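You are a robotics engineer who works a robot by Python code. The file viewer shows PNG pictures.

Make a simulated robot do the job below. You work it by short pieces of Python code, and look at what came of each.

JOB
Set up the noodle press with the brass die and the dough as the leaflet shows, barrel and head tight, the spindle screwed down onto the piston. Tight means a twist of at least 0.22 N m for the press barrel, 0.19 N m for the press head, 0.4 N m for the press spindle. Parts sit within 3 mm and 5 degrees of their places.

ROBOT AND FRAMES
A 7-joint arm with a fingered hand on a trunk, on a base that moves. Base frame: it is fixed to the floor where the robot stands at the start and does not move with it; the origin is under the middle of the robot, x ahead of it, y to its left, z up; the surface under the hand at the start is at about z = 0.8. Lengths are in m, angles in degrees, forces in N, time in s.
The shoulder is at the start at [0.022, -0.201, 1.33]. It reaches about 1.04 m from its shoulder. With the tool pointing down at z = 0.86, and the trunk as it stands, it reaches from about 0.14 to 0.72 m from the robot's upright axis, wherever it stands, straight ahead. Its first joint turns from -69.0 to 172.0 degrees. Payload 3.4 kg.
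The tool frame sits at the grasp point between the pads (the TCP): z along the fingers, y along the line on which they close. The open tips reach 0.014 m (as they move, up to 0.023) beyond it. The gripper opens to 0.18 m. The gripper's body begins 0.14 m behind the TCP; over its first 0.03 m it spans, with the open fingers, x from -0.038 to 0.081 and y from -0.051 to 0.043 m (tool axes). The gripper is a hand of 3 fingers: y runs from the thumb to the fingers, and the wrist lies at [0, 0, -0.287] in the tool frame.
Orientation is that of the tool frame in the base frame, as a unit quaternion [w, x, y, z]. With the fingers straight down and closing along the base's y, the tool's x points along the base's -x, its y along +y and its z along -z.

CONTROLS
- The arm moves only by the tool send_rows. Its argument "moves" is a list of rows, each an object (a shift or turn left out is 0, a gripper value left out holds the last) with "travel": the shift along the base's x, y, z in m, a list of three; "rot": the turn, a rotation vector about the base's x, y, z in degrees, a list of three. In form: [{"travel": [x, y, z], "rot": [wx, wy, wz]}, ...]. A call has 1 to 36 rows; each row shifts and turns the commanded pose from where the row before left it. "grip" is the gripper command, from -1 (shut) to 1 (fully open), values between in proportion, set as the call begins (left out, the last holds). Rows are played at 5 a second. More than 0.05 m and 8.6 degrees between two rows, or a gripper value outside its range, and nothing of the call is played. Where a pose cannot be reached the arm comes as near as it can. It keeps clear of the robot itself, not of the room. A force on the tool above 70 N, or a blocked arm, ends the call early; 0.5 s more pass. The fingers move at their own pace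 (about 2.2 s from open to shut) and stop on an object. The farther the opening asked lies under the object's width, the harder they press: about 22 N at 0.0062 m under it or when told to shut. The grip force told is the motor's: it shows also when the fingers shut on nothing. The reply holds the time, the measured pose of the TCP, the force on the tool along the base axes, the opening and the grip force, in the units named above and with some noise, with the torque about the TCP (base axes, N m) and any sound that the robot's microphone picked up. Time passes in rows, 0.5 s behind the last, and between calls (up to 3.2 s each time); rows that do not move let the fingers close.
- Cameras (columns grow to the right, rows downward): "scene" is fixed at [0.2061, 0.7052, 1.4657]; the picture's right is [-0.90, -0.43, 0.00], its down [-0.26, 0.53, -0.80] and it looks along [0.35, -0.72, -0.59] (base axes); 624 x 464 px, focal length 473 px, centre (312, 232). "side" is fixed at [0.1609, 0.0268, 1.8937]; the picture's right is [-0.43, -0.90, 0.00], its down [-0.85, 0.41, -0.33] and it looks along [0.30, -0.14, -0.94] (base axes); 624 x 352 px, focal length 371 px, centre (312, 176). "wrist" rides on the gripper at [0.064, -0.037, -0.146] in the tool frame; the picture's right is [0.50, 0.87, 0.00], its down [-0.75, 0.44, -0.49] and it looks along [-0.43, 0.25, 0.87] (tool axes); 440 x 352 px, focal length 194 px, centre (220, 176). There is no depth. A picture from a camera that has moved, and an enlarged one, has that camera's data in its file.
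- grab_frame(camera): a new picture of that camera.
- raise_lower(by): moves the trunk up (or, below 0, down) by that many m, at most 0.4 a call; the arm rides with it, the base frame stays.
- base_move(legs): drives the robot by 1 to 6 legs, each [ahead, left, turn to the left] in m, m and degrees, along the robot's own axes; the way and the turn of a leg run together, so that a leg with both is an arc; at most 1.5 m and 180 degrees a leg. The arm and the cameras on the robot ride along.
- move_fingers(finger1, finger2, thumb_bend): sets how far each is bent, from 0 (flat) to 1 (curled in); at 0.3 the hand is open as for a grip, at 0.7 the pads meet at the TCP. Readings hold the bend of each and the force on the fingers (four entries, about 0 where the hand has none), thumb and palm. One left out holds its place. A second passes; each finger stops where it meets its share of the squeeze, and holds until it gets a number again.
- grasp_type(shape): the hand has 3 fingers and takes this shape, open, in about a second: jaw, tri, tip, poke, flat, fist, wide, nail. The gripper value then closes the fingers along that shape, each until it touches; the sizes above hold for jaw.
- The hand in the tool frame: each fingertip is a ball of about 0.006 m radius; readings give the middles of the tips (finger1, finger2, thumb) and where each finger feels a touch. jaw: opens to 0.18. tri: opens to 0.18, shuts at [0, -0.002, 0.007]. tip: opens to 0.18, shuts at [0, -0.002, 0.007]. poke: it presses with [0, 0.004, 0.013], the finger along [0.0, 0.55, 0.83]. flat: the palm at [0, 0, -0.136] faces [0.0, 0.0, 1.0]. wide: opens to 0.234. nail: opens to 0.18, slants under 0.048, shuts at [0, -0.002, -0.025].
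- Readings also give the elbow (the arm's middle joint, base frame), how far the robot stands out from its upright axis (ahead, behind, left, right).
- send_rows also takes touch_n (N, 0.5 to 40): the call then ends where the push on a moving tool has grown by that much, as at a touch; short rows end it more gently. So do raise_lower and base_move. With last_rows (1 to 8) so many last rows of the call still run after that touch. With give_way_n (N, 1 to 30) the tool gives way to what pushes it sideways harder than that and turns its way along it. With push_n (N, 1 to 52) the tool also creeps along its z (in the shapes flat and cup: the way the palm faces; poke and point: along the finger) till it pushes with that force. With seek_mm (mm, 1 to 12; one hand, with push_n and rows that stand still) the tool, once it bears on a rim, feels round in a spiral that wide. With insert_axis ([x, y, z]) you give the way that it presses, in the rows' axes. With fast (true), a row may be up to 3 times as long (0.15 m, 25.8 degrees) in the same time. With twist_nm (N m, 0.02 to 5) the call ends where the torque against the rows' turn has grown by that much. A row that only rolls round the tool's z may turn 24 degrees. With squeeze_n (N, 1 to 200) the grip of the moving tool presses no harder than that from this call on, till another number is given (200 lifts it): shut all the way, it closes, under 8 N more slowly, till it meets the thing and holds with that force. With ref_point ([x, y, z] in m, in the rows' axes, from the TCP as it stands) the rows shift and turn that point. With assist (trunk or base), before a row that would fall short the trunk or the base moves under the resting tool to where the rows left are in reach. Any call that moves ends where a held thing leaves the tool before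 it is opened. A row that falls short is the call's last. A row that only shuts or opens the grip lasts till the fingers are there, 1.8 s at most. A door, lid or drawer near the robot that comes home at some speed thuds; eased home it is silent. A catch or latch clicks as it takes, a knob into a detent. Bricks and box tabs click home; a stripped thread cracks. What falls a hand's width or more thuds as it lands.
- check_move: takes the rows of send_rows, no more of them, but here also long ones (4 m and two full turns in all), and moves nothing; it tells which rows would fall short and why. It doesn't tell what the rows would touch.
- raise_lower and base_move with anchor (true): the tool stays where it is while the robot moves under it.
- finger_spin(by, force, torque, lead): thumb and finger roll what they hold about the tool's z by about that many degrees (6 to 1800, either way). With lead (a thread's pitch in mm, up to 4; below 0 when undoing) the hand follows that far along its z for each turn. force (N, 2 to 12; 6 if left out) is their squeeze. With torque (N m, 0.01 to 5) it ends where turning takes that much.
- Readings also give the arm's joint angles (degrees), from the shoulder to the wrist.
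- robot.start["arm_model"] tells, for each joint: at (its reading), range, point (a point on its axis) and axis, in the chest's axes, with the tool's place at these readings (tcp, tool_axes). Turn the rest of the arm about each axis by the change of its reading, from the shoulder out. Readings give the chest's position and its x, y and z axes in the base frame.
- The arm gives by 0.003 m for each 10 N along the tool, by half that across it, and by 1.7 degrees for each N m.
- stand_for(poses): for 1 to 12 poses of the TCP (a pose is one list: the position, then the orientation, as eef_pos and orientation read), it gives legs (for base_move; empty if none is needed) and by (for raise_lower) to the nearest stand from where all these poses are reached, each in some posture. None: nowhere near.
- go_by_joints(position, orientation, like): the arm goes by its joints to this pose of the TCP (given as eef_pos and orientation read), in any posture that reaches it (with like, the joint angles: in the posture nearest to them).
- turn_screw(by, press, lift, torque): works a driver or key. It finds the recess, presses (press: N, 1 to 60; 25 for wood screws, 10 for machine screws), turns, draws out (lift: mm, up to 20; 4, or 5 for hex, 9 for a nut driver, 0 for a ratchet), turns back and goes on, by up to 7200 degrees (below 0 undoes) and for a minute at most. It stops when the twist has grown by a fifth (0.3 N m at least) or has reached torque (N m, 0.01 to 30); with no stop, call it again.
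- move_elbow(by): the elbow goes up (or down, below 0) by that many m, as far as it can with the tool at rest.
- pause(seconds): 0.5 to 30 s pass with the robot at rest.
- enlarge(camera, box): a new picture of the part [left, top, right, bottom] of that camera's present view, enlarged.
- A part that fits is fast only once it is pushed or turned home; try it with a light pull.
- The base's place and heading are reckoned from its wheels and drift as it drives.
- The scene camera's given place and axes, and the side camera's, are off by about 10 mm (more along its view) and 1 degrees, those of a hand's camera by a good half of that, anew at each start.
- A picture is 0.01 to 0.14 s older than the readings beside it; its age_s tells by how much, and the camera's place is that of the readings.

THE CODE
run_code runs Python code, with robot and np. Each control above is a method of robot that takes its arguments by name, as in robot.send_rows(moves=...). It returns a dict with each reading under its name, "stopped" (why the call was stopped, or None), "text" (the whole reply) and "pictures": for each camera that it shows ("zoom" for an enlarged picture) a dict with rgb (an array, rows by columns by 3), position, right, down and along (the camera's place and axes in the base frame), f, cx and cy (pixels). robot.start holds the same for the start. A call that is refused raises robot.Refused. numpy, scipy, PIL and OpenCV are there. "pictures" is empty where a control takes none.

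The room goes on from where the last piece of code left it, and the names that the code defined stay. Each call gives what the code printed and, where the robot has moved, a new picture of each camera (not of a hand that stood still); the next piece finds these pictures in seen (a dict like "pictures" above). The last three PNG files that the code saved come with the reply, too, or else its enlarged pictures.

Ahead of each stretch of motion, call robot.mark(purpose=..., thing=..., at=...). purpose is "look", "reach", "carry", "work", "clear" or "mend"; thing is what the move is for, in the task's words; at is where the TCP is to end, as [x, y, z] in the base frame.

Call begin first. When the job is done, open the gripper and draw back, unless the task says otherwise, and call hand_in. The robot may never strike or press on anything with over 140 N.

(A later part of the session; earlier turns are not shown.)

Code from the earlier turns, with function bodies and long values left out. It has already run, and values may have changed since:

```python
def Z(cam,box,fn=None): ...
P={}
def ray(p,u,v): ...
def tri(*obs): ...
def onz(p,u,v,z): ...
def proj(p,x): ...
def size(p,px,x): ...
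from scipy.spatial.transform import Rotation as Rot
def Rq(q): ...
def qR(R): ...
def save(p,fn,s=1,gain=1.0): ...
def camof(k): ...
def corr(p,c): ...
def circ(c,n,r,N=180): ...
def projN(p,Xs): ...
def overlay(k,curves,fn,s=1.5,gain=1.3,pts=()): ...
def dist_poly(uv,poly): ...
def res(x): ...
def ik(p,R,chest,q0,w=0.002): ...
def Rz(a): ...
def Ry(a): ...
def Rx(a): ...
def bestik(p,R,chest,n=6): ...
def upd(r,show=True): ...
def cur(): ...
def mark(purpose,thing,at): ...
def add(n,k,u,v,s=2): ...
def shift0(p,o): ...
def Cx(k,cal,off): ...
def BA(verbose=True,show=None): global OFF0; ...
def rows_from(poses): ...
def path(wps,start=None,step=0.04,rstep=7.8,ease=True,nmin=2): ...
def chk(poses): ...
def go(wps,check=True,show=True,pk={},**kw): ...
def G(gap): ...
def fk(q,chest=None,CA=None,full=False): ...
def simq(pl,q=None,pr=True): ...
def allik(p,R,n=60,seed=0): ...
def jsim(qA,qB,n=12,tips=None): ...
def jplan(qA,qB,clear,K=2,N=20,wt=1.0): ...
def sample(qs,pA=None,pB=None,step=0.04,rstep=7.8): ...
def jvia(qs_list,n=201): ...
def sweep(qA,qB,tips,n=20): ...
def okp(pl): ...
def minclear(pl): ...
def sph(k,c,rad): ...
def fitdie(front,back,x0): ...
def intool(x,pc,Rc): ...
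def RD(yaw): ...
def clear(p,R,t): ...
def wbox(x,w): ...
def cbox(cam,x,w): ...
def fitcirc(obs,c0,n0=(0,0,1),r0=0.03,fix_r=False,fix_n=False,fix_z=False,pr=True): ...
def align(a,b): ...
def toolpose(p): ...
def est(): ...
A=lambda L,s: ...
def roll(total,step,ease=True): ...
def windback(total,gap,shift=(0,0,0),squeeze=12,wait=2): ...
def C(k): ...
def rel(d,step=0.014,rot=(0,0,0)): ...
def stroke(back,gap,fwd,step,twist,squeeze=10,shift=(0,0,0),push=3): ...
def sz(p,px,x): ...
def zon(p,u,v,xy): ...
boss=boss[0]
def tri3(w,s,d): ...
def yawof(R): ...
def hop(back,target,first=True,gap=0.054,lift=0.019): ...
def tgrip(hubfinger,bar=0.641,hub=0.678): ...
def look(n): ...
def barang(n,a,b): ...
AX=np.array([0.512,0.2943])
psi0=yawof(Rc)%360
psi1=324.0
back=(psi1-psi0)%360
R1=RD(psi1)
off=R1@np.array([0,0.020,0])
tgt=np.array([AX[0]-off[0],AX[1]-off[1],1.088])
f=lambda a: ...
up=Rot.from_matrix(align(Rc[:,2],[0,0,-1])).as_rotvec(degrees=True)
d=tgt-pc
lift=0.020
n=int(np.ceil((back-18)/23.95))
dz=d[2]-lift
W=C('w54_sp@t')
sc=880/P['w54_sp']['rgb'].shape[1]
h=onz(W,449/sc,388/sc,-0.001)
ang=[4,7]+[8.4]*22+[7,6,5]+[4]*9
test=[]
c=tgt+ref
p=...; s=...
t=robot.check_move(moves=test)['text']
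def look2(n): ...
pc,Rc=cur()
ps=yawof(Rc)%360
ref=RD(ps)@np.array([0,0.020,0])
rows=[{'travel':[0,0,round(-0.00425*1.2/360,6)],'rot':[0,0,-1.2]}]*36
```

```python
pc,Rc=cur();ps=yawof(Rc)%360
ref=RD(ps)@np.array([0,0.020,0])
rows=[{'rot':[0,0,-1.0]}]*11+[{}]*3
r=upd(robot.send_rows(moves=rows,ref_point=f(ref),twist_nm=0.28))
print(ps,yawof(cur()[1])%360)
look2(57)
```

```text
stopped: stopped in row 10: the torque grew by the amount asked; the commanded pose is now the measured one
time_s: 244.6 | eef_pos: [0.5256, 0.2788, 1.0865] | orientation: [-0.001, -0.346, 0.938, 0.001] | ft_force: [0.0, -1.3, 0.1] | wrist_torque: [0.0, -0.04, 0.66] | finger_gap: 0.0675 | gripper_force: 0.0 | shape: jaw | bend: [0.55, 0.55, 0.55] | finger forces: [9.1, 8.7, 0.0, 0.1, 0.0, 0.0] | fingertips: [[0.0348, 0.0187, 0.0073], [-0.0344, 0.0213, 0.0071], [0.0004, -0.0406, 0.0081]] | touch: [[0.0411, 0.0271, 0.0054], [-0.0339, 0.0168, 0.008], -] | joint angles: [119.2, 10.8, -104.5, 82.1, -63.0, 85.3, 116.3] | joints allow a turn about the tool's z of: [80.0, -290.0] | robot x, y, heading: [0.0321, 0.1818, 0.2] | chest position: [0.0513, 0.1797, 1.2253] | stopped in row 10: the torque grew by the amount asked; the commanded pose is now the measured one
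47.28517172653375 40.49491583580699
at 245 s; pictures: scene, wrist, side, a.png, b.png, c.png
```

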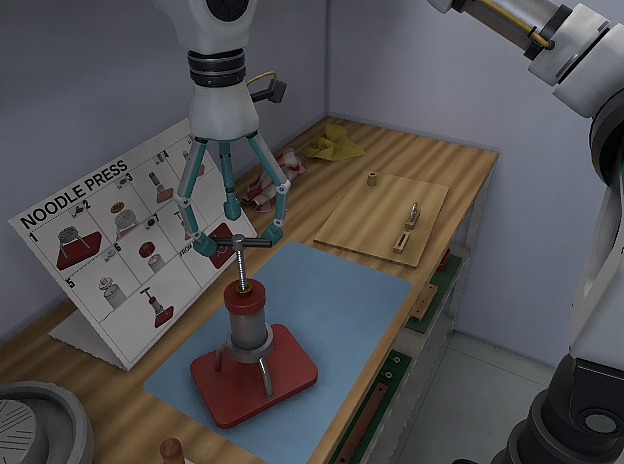

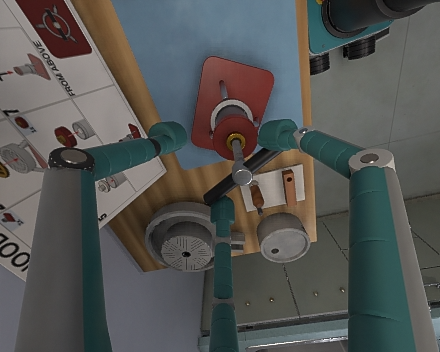

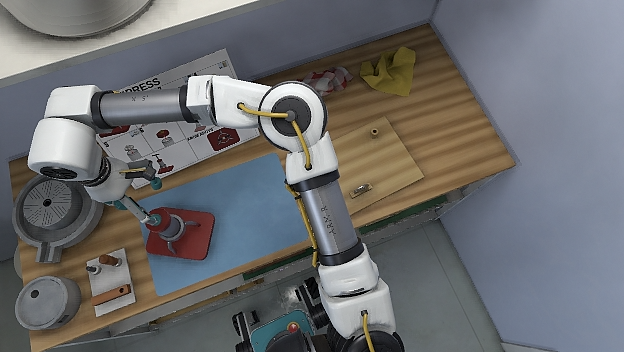

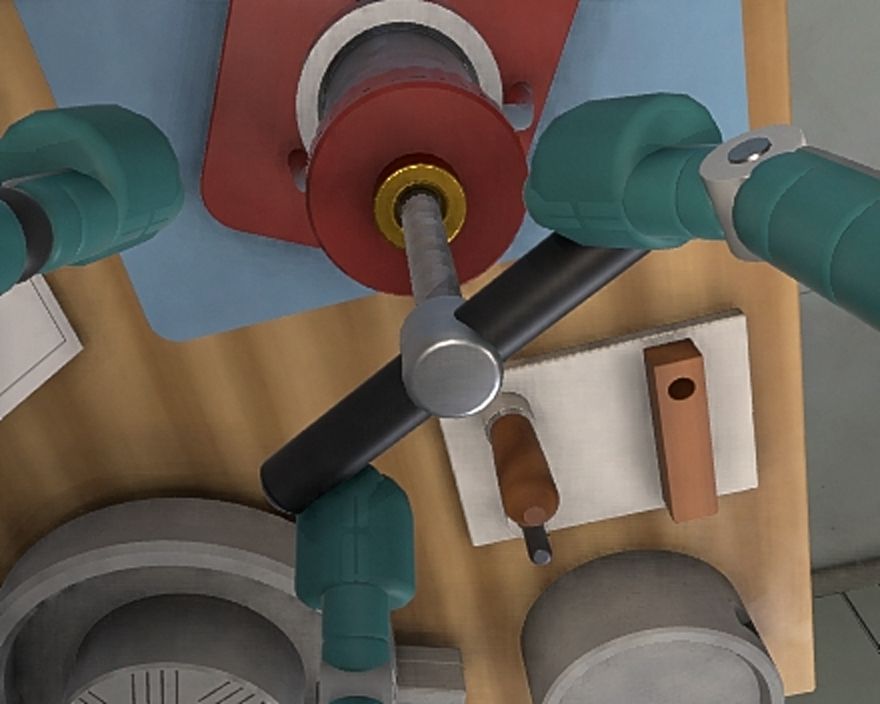

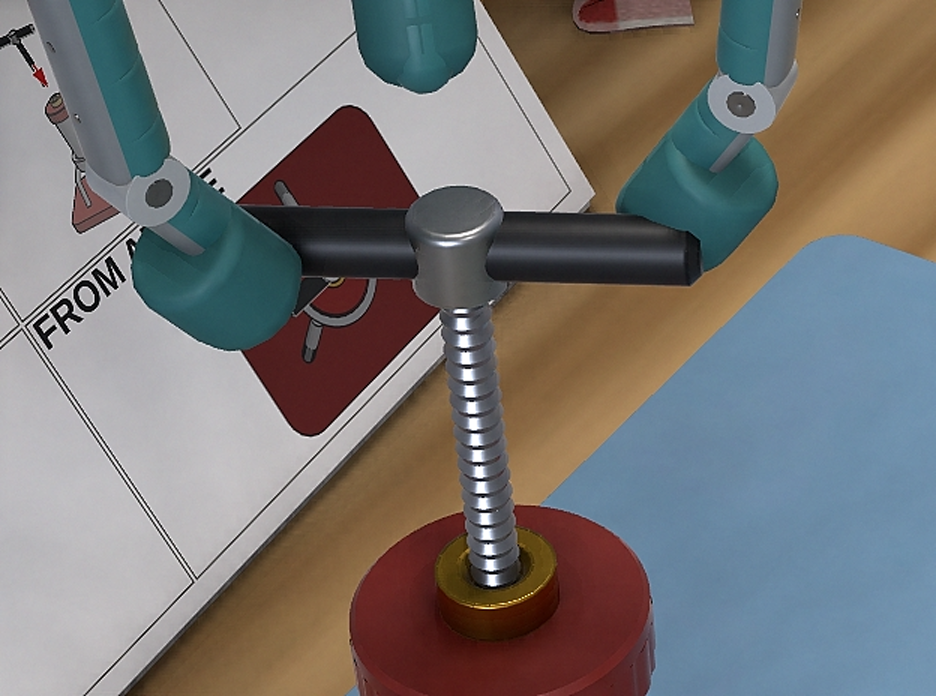

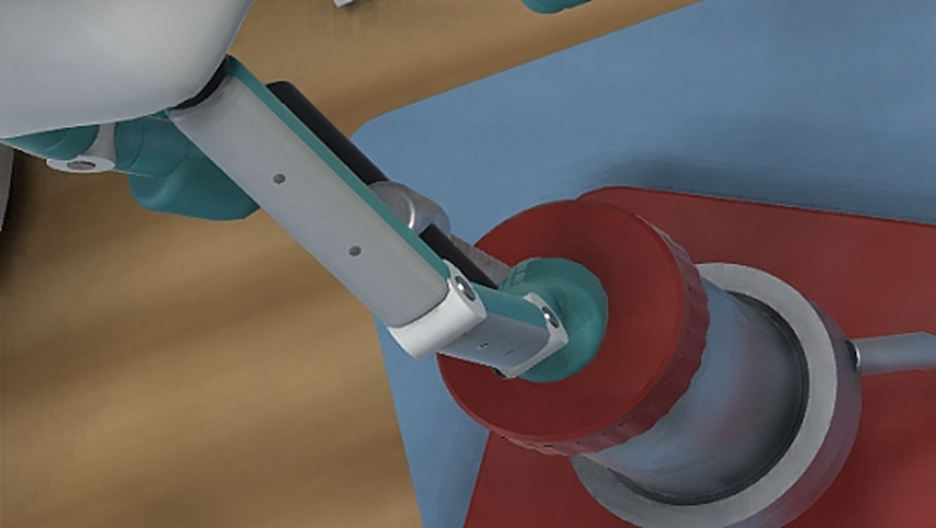

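```python
pc,Rc=cur();ps=yawof(Rc)%360
ref=RD(ps)@np.array([0,0.020,0])
end=np.array([0.37,0.17,1.14])
rows1=[{'rot':[0,0,4]},{'rot':[0,0,7]},{'travel':[0,0,0.005],'rot':[0,0,5]},{'travel':[0,0,0.012],'rot':[0,0,1]},{'travel':[0,0,0.014]},{'travel':[-0.003,-0.002,0.009]}]
tot=np.sum([x.get('travel',[0,0,0]) for x in rows1],0)
t=robot.check_move(moves=rows1+rel(end-pc-tot,0.03))['text'];print(t);assert 'fall short' not in t
mark('clear','press spindle',end)
r=upd(robot.send_rows(moves=rows1,ref_point=f(ref)))
assert r['stopped'] is None and r['eef_pos'][2]>1.12
pc,Rc=cur()
r=upd(robot.send_rows(moves=rel(end-pc,0.028),grip=1))
P['s58']=Z('scene',cbox('scene',boss+[0,0,-0.04],260));save(P['s58'],'b.png',1.5,1.3)
P['d58']=Z('side',cbox('side',boss+[0,0,-0.05],140));save(P['d58'],'c.png',1.5,1.3)
```

```text
every row is in reach
fingertips at the last pose, as now bent (base frame): [[0.334, 0.151, 1.133], [0.371, 0.211, 1.134], [0.403, 0.148, 1.133]]
stopped: None
time_s: 246.4 | eef_pos: [0.5258, 0.2801, 1.1266] | orientation: [0.0, -0.47, 0.883, 0.001] | ft_force: [1.1, 0.3, -0.1] | wrist_torque: [-0.02, 0.02, 0.03] | finger_gap: 0.0667 | gripper_force: 0.1 | shape: jaw | bend: [0.55, 0.55, 0.55] | finger forces: [0.1, 0.0, 0.1, 0.1, 0.1, 0.1] | fingertips: [[0.0352, 0.0208, 0.0073], [-0.0353, 0.0206, 0.0077], [0.0004, -0.0406, 0.0081]] | joint angles: [120.3, 10.4, -100.8, 78.9, -62.5, 90.3, 99.8] | joints allow a turn about the tool's z of: [100.0, -270.0] | robot x, y, heading: [0.0321, 0.1818, 0.2] | chest position: [0.0513, 0.1799, 1.2254]
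stopped: None
time_s: 248.6 | eef_pos: [0.3697, 0.1707, 1.1411] | orientation: [0.0, -0.47, 0.883, 0.001] | ft_force: [-0.9, 0.0, 1.0] | wrist_torque: [0.01, 0.03, 0.02] | finger_gap: 0.1801 | gripper_force: 0.0 | shape: jaw | bend: [0.3, 0.3, 0.26] | finger forces: [0.0, 0.1, 0.0, 0.1, 0.1, 0.0] | fingertips: [[0.0831, 0.0474, 0.0087], [-0.0842, 0.0485, 0.0081], [0.0005, -0.0966, 0.0077]] | joint angles: [127.3, 29.9, -96.3, 114.4, -58.3, 88.4, 116.2] | joints allow a turn about the tool's z of: [90.0, -300.0] | robot x, y, heading: [0.0321, 0.1818, 0.2] | chest position: [0.0514, 0.1798, 1.2264]
at 249 s; pictures: scene, wrist, side, b.png, c.png
```

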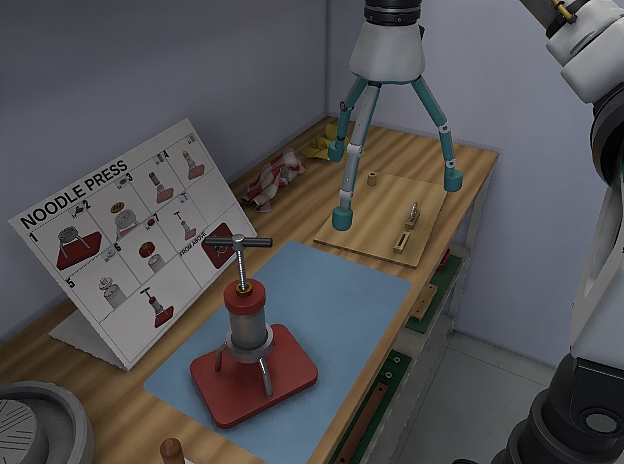

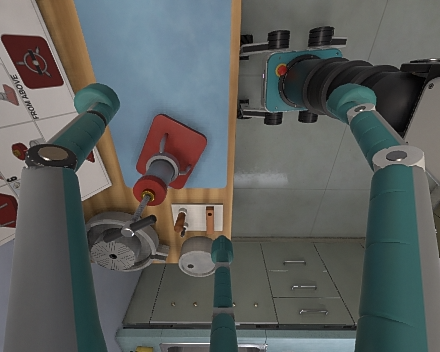

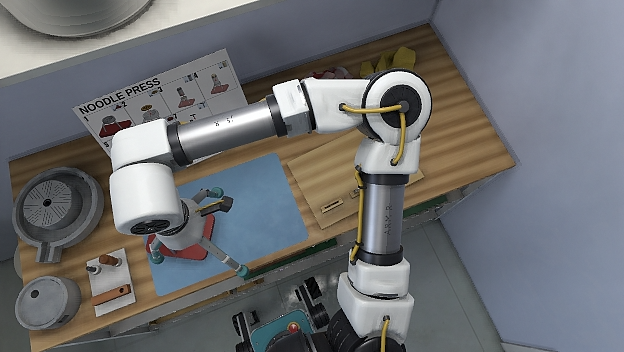

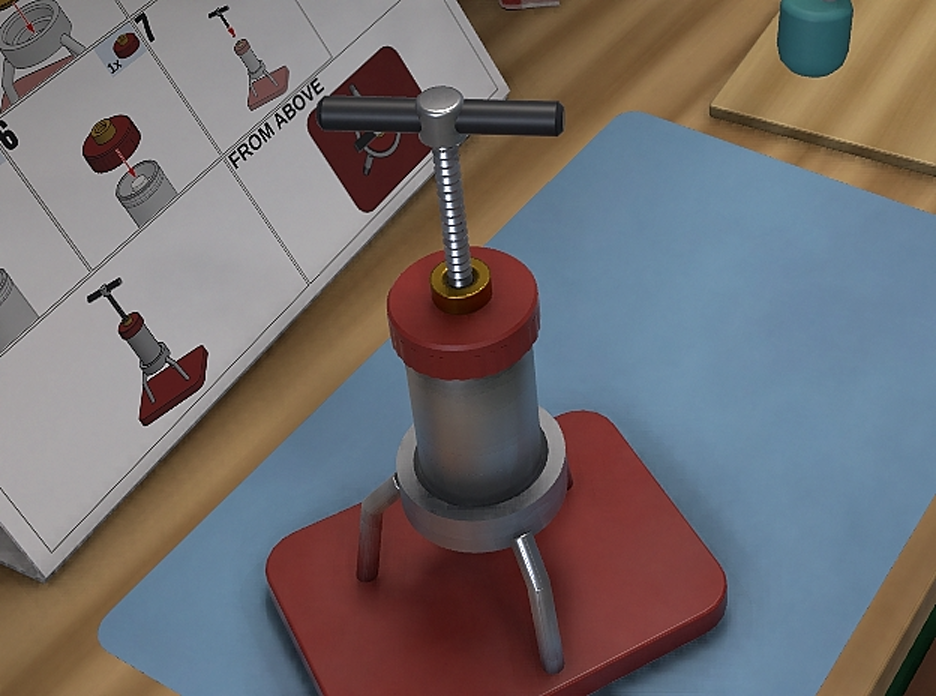

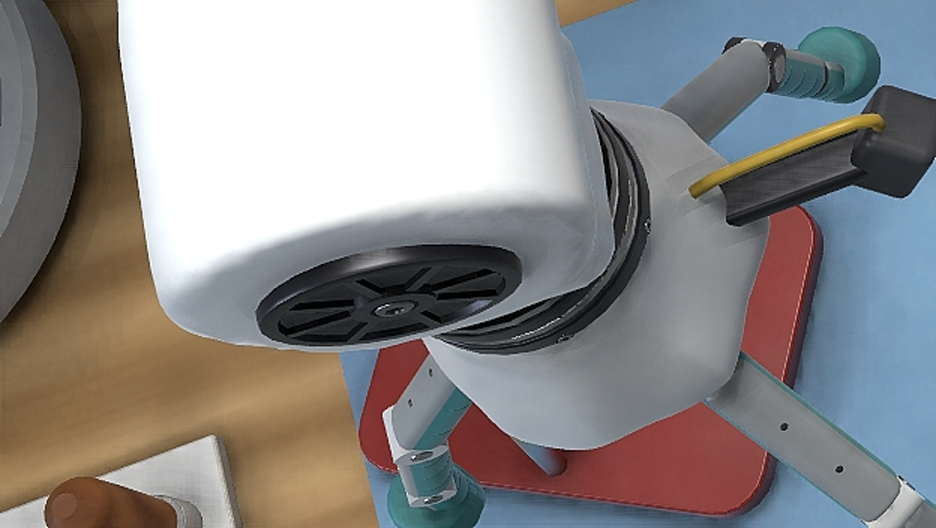

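```python
from PIL import Image
a=robot.start['pictures']['scene']['rgb'];b=seen['scene']['rgb']
a2=robot.start['pictures']['side']['rgb'];b2=seen['side']['rgb']
Image.fromarray(np.vstack([np.hstack([a,b]),np.hstack([a2,b2])]).astype(np.uint8)).save('a.png')
look_box=cbox('scene',boss+[0,0,0.055],130)
P['s59']=Z('scene',look_box)
Image.fromarray(np.hstack([P['s57_sp']['rgb'],P['s59']['rgb']]).astype(np.uint8)).save('b.png')
P['lf']=Z('scene',[0,110,270,380]);save(P['lf'],'c.png',1.8,1.4)
```

```text
at 249 s; pictures: a.png, b.png, c.png
```

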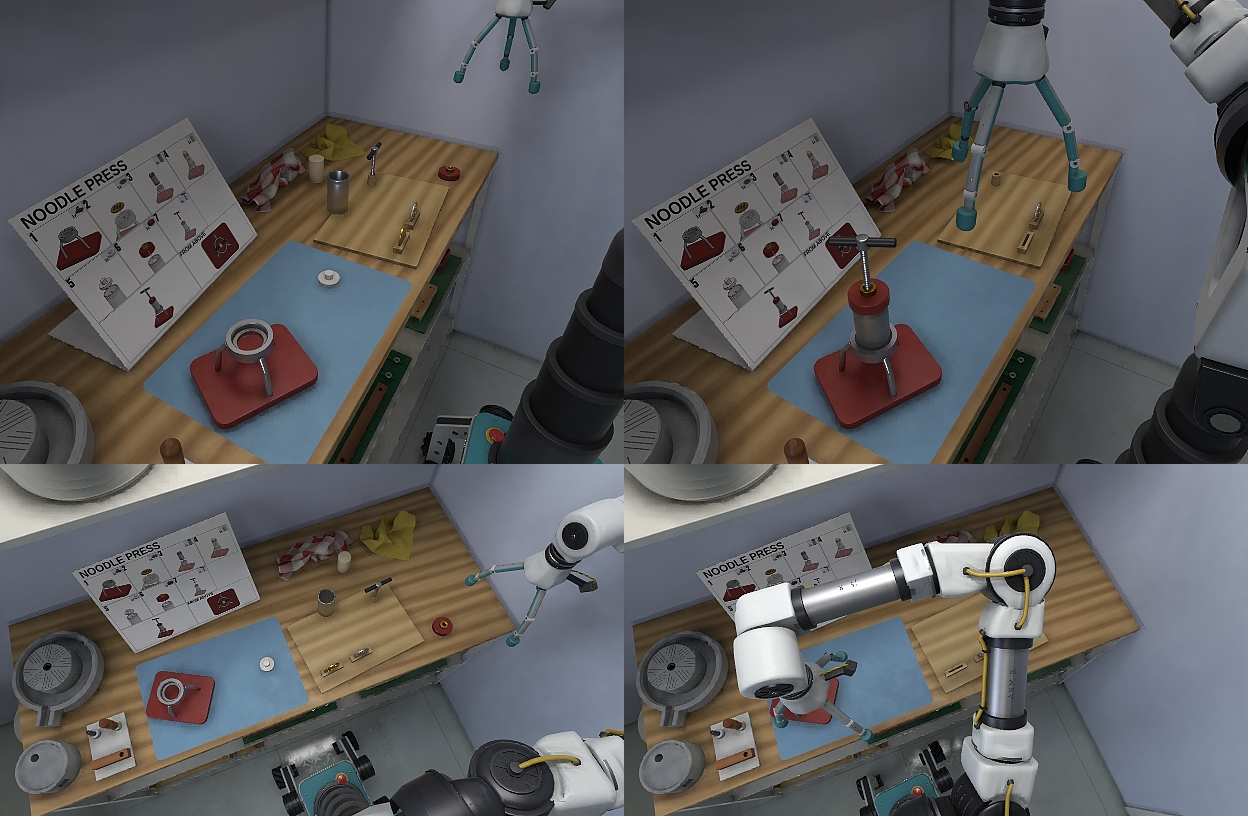

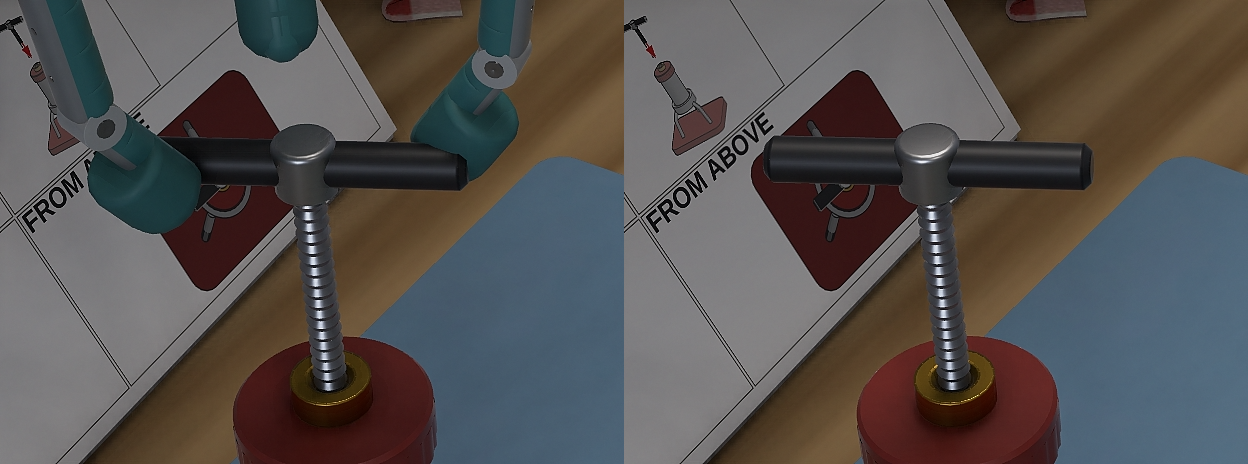

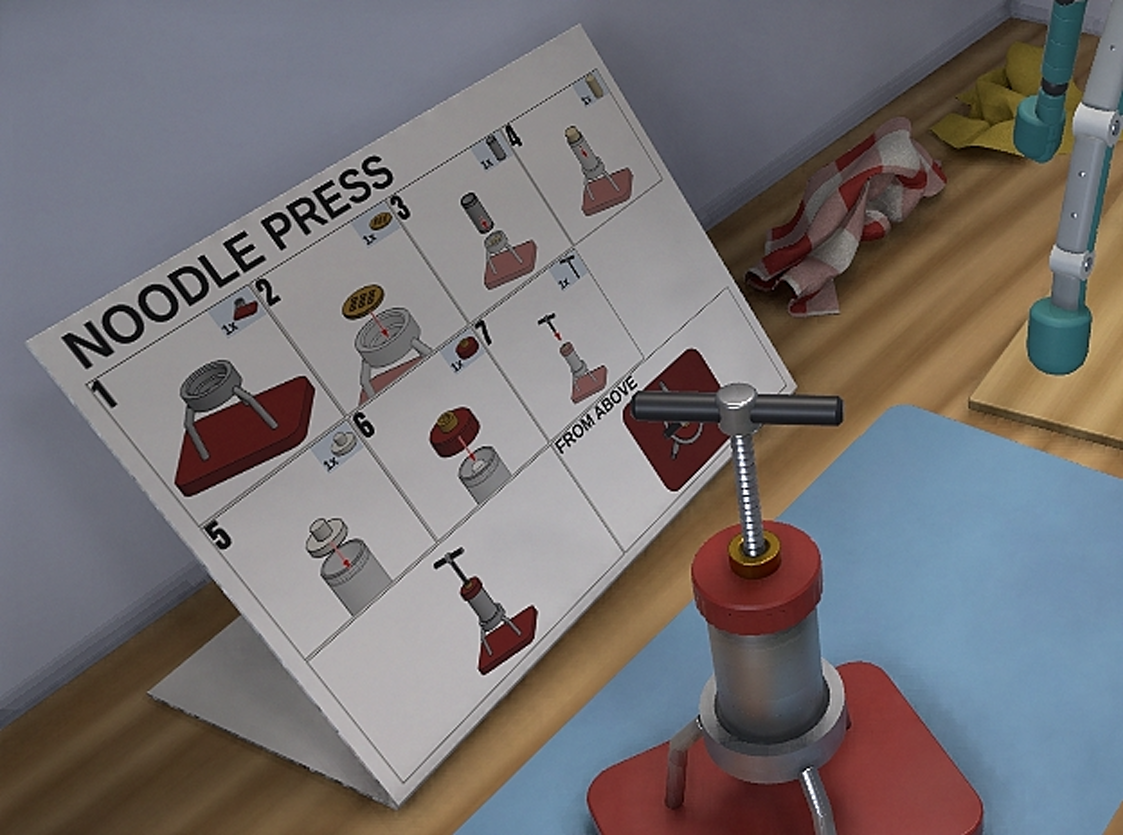

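Request:
hand_in()

```text
Handed in.
```

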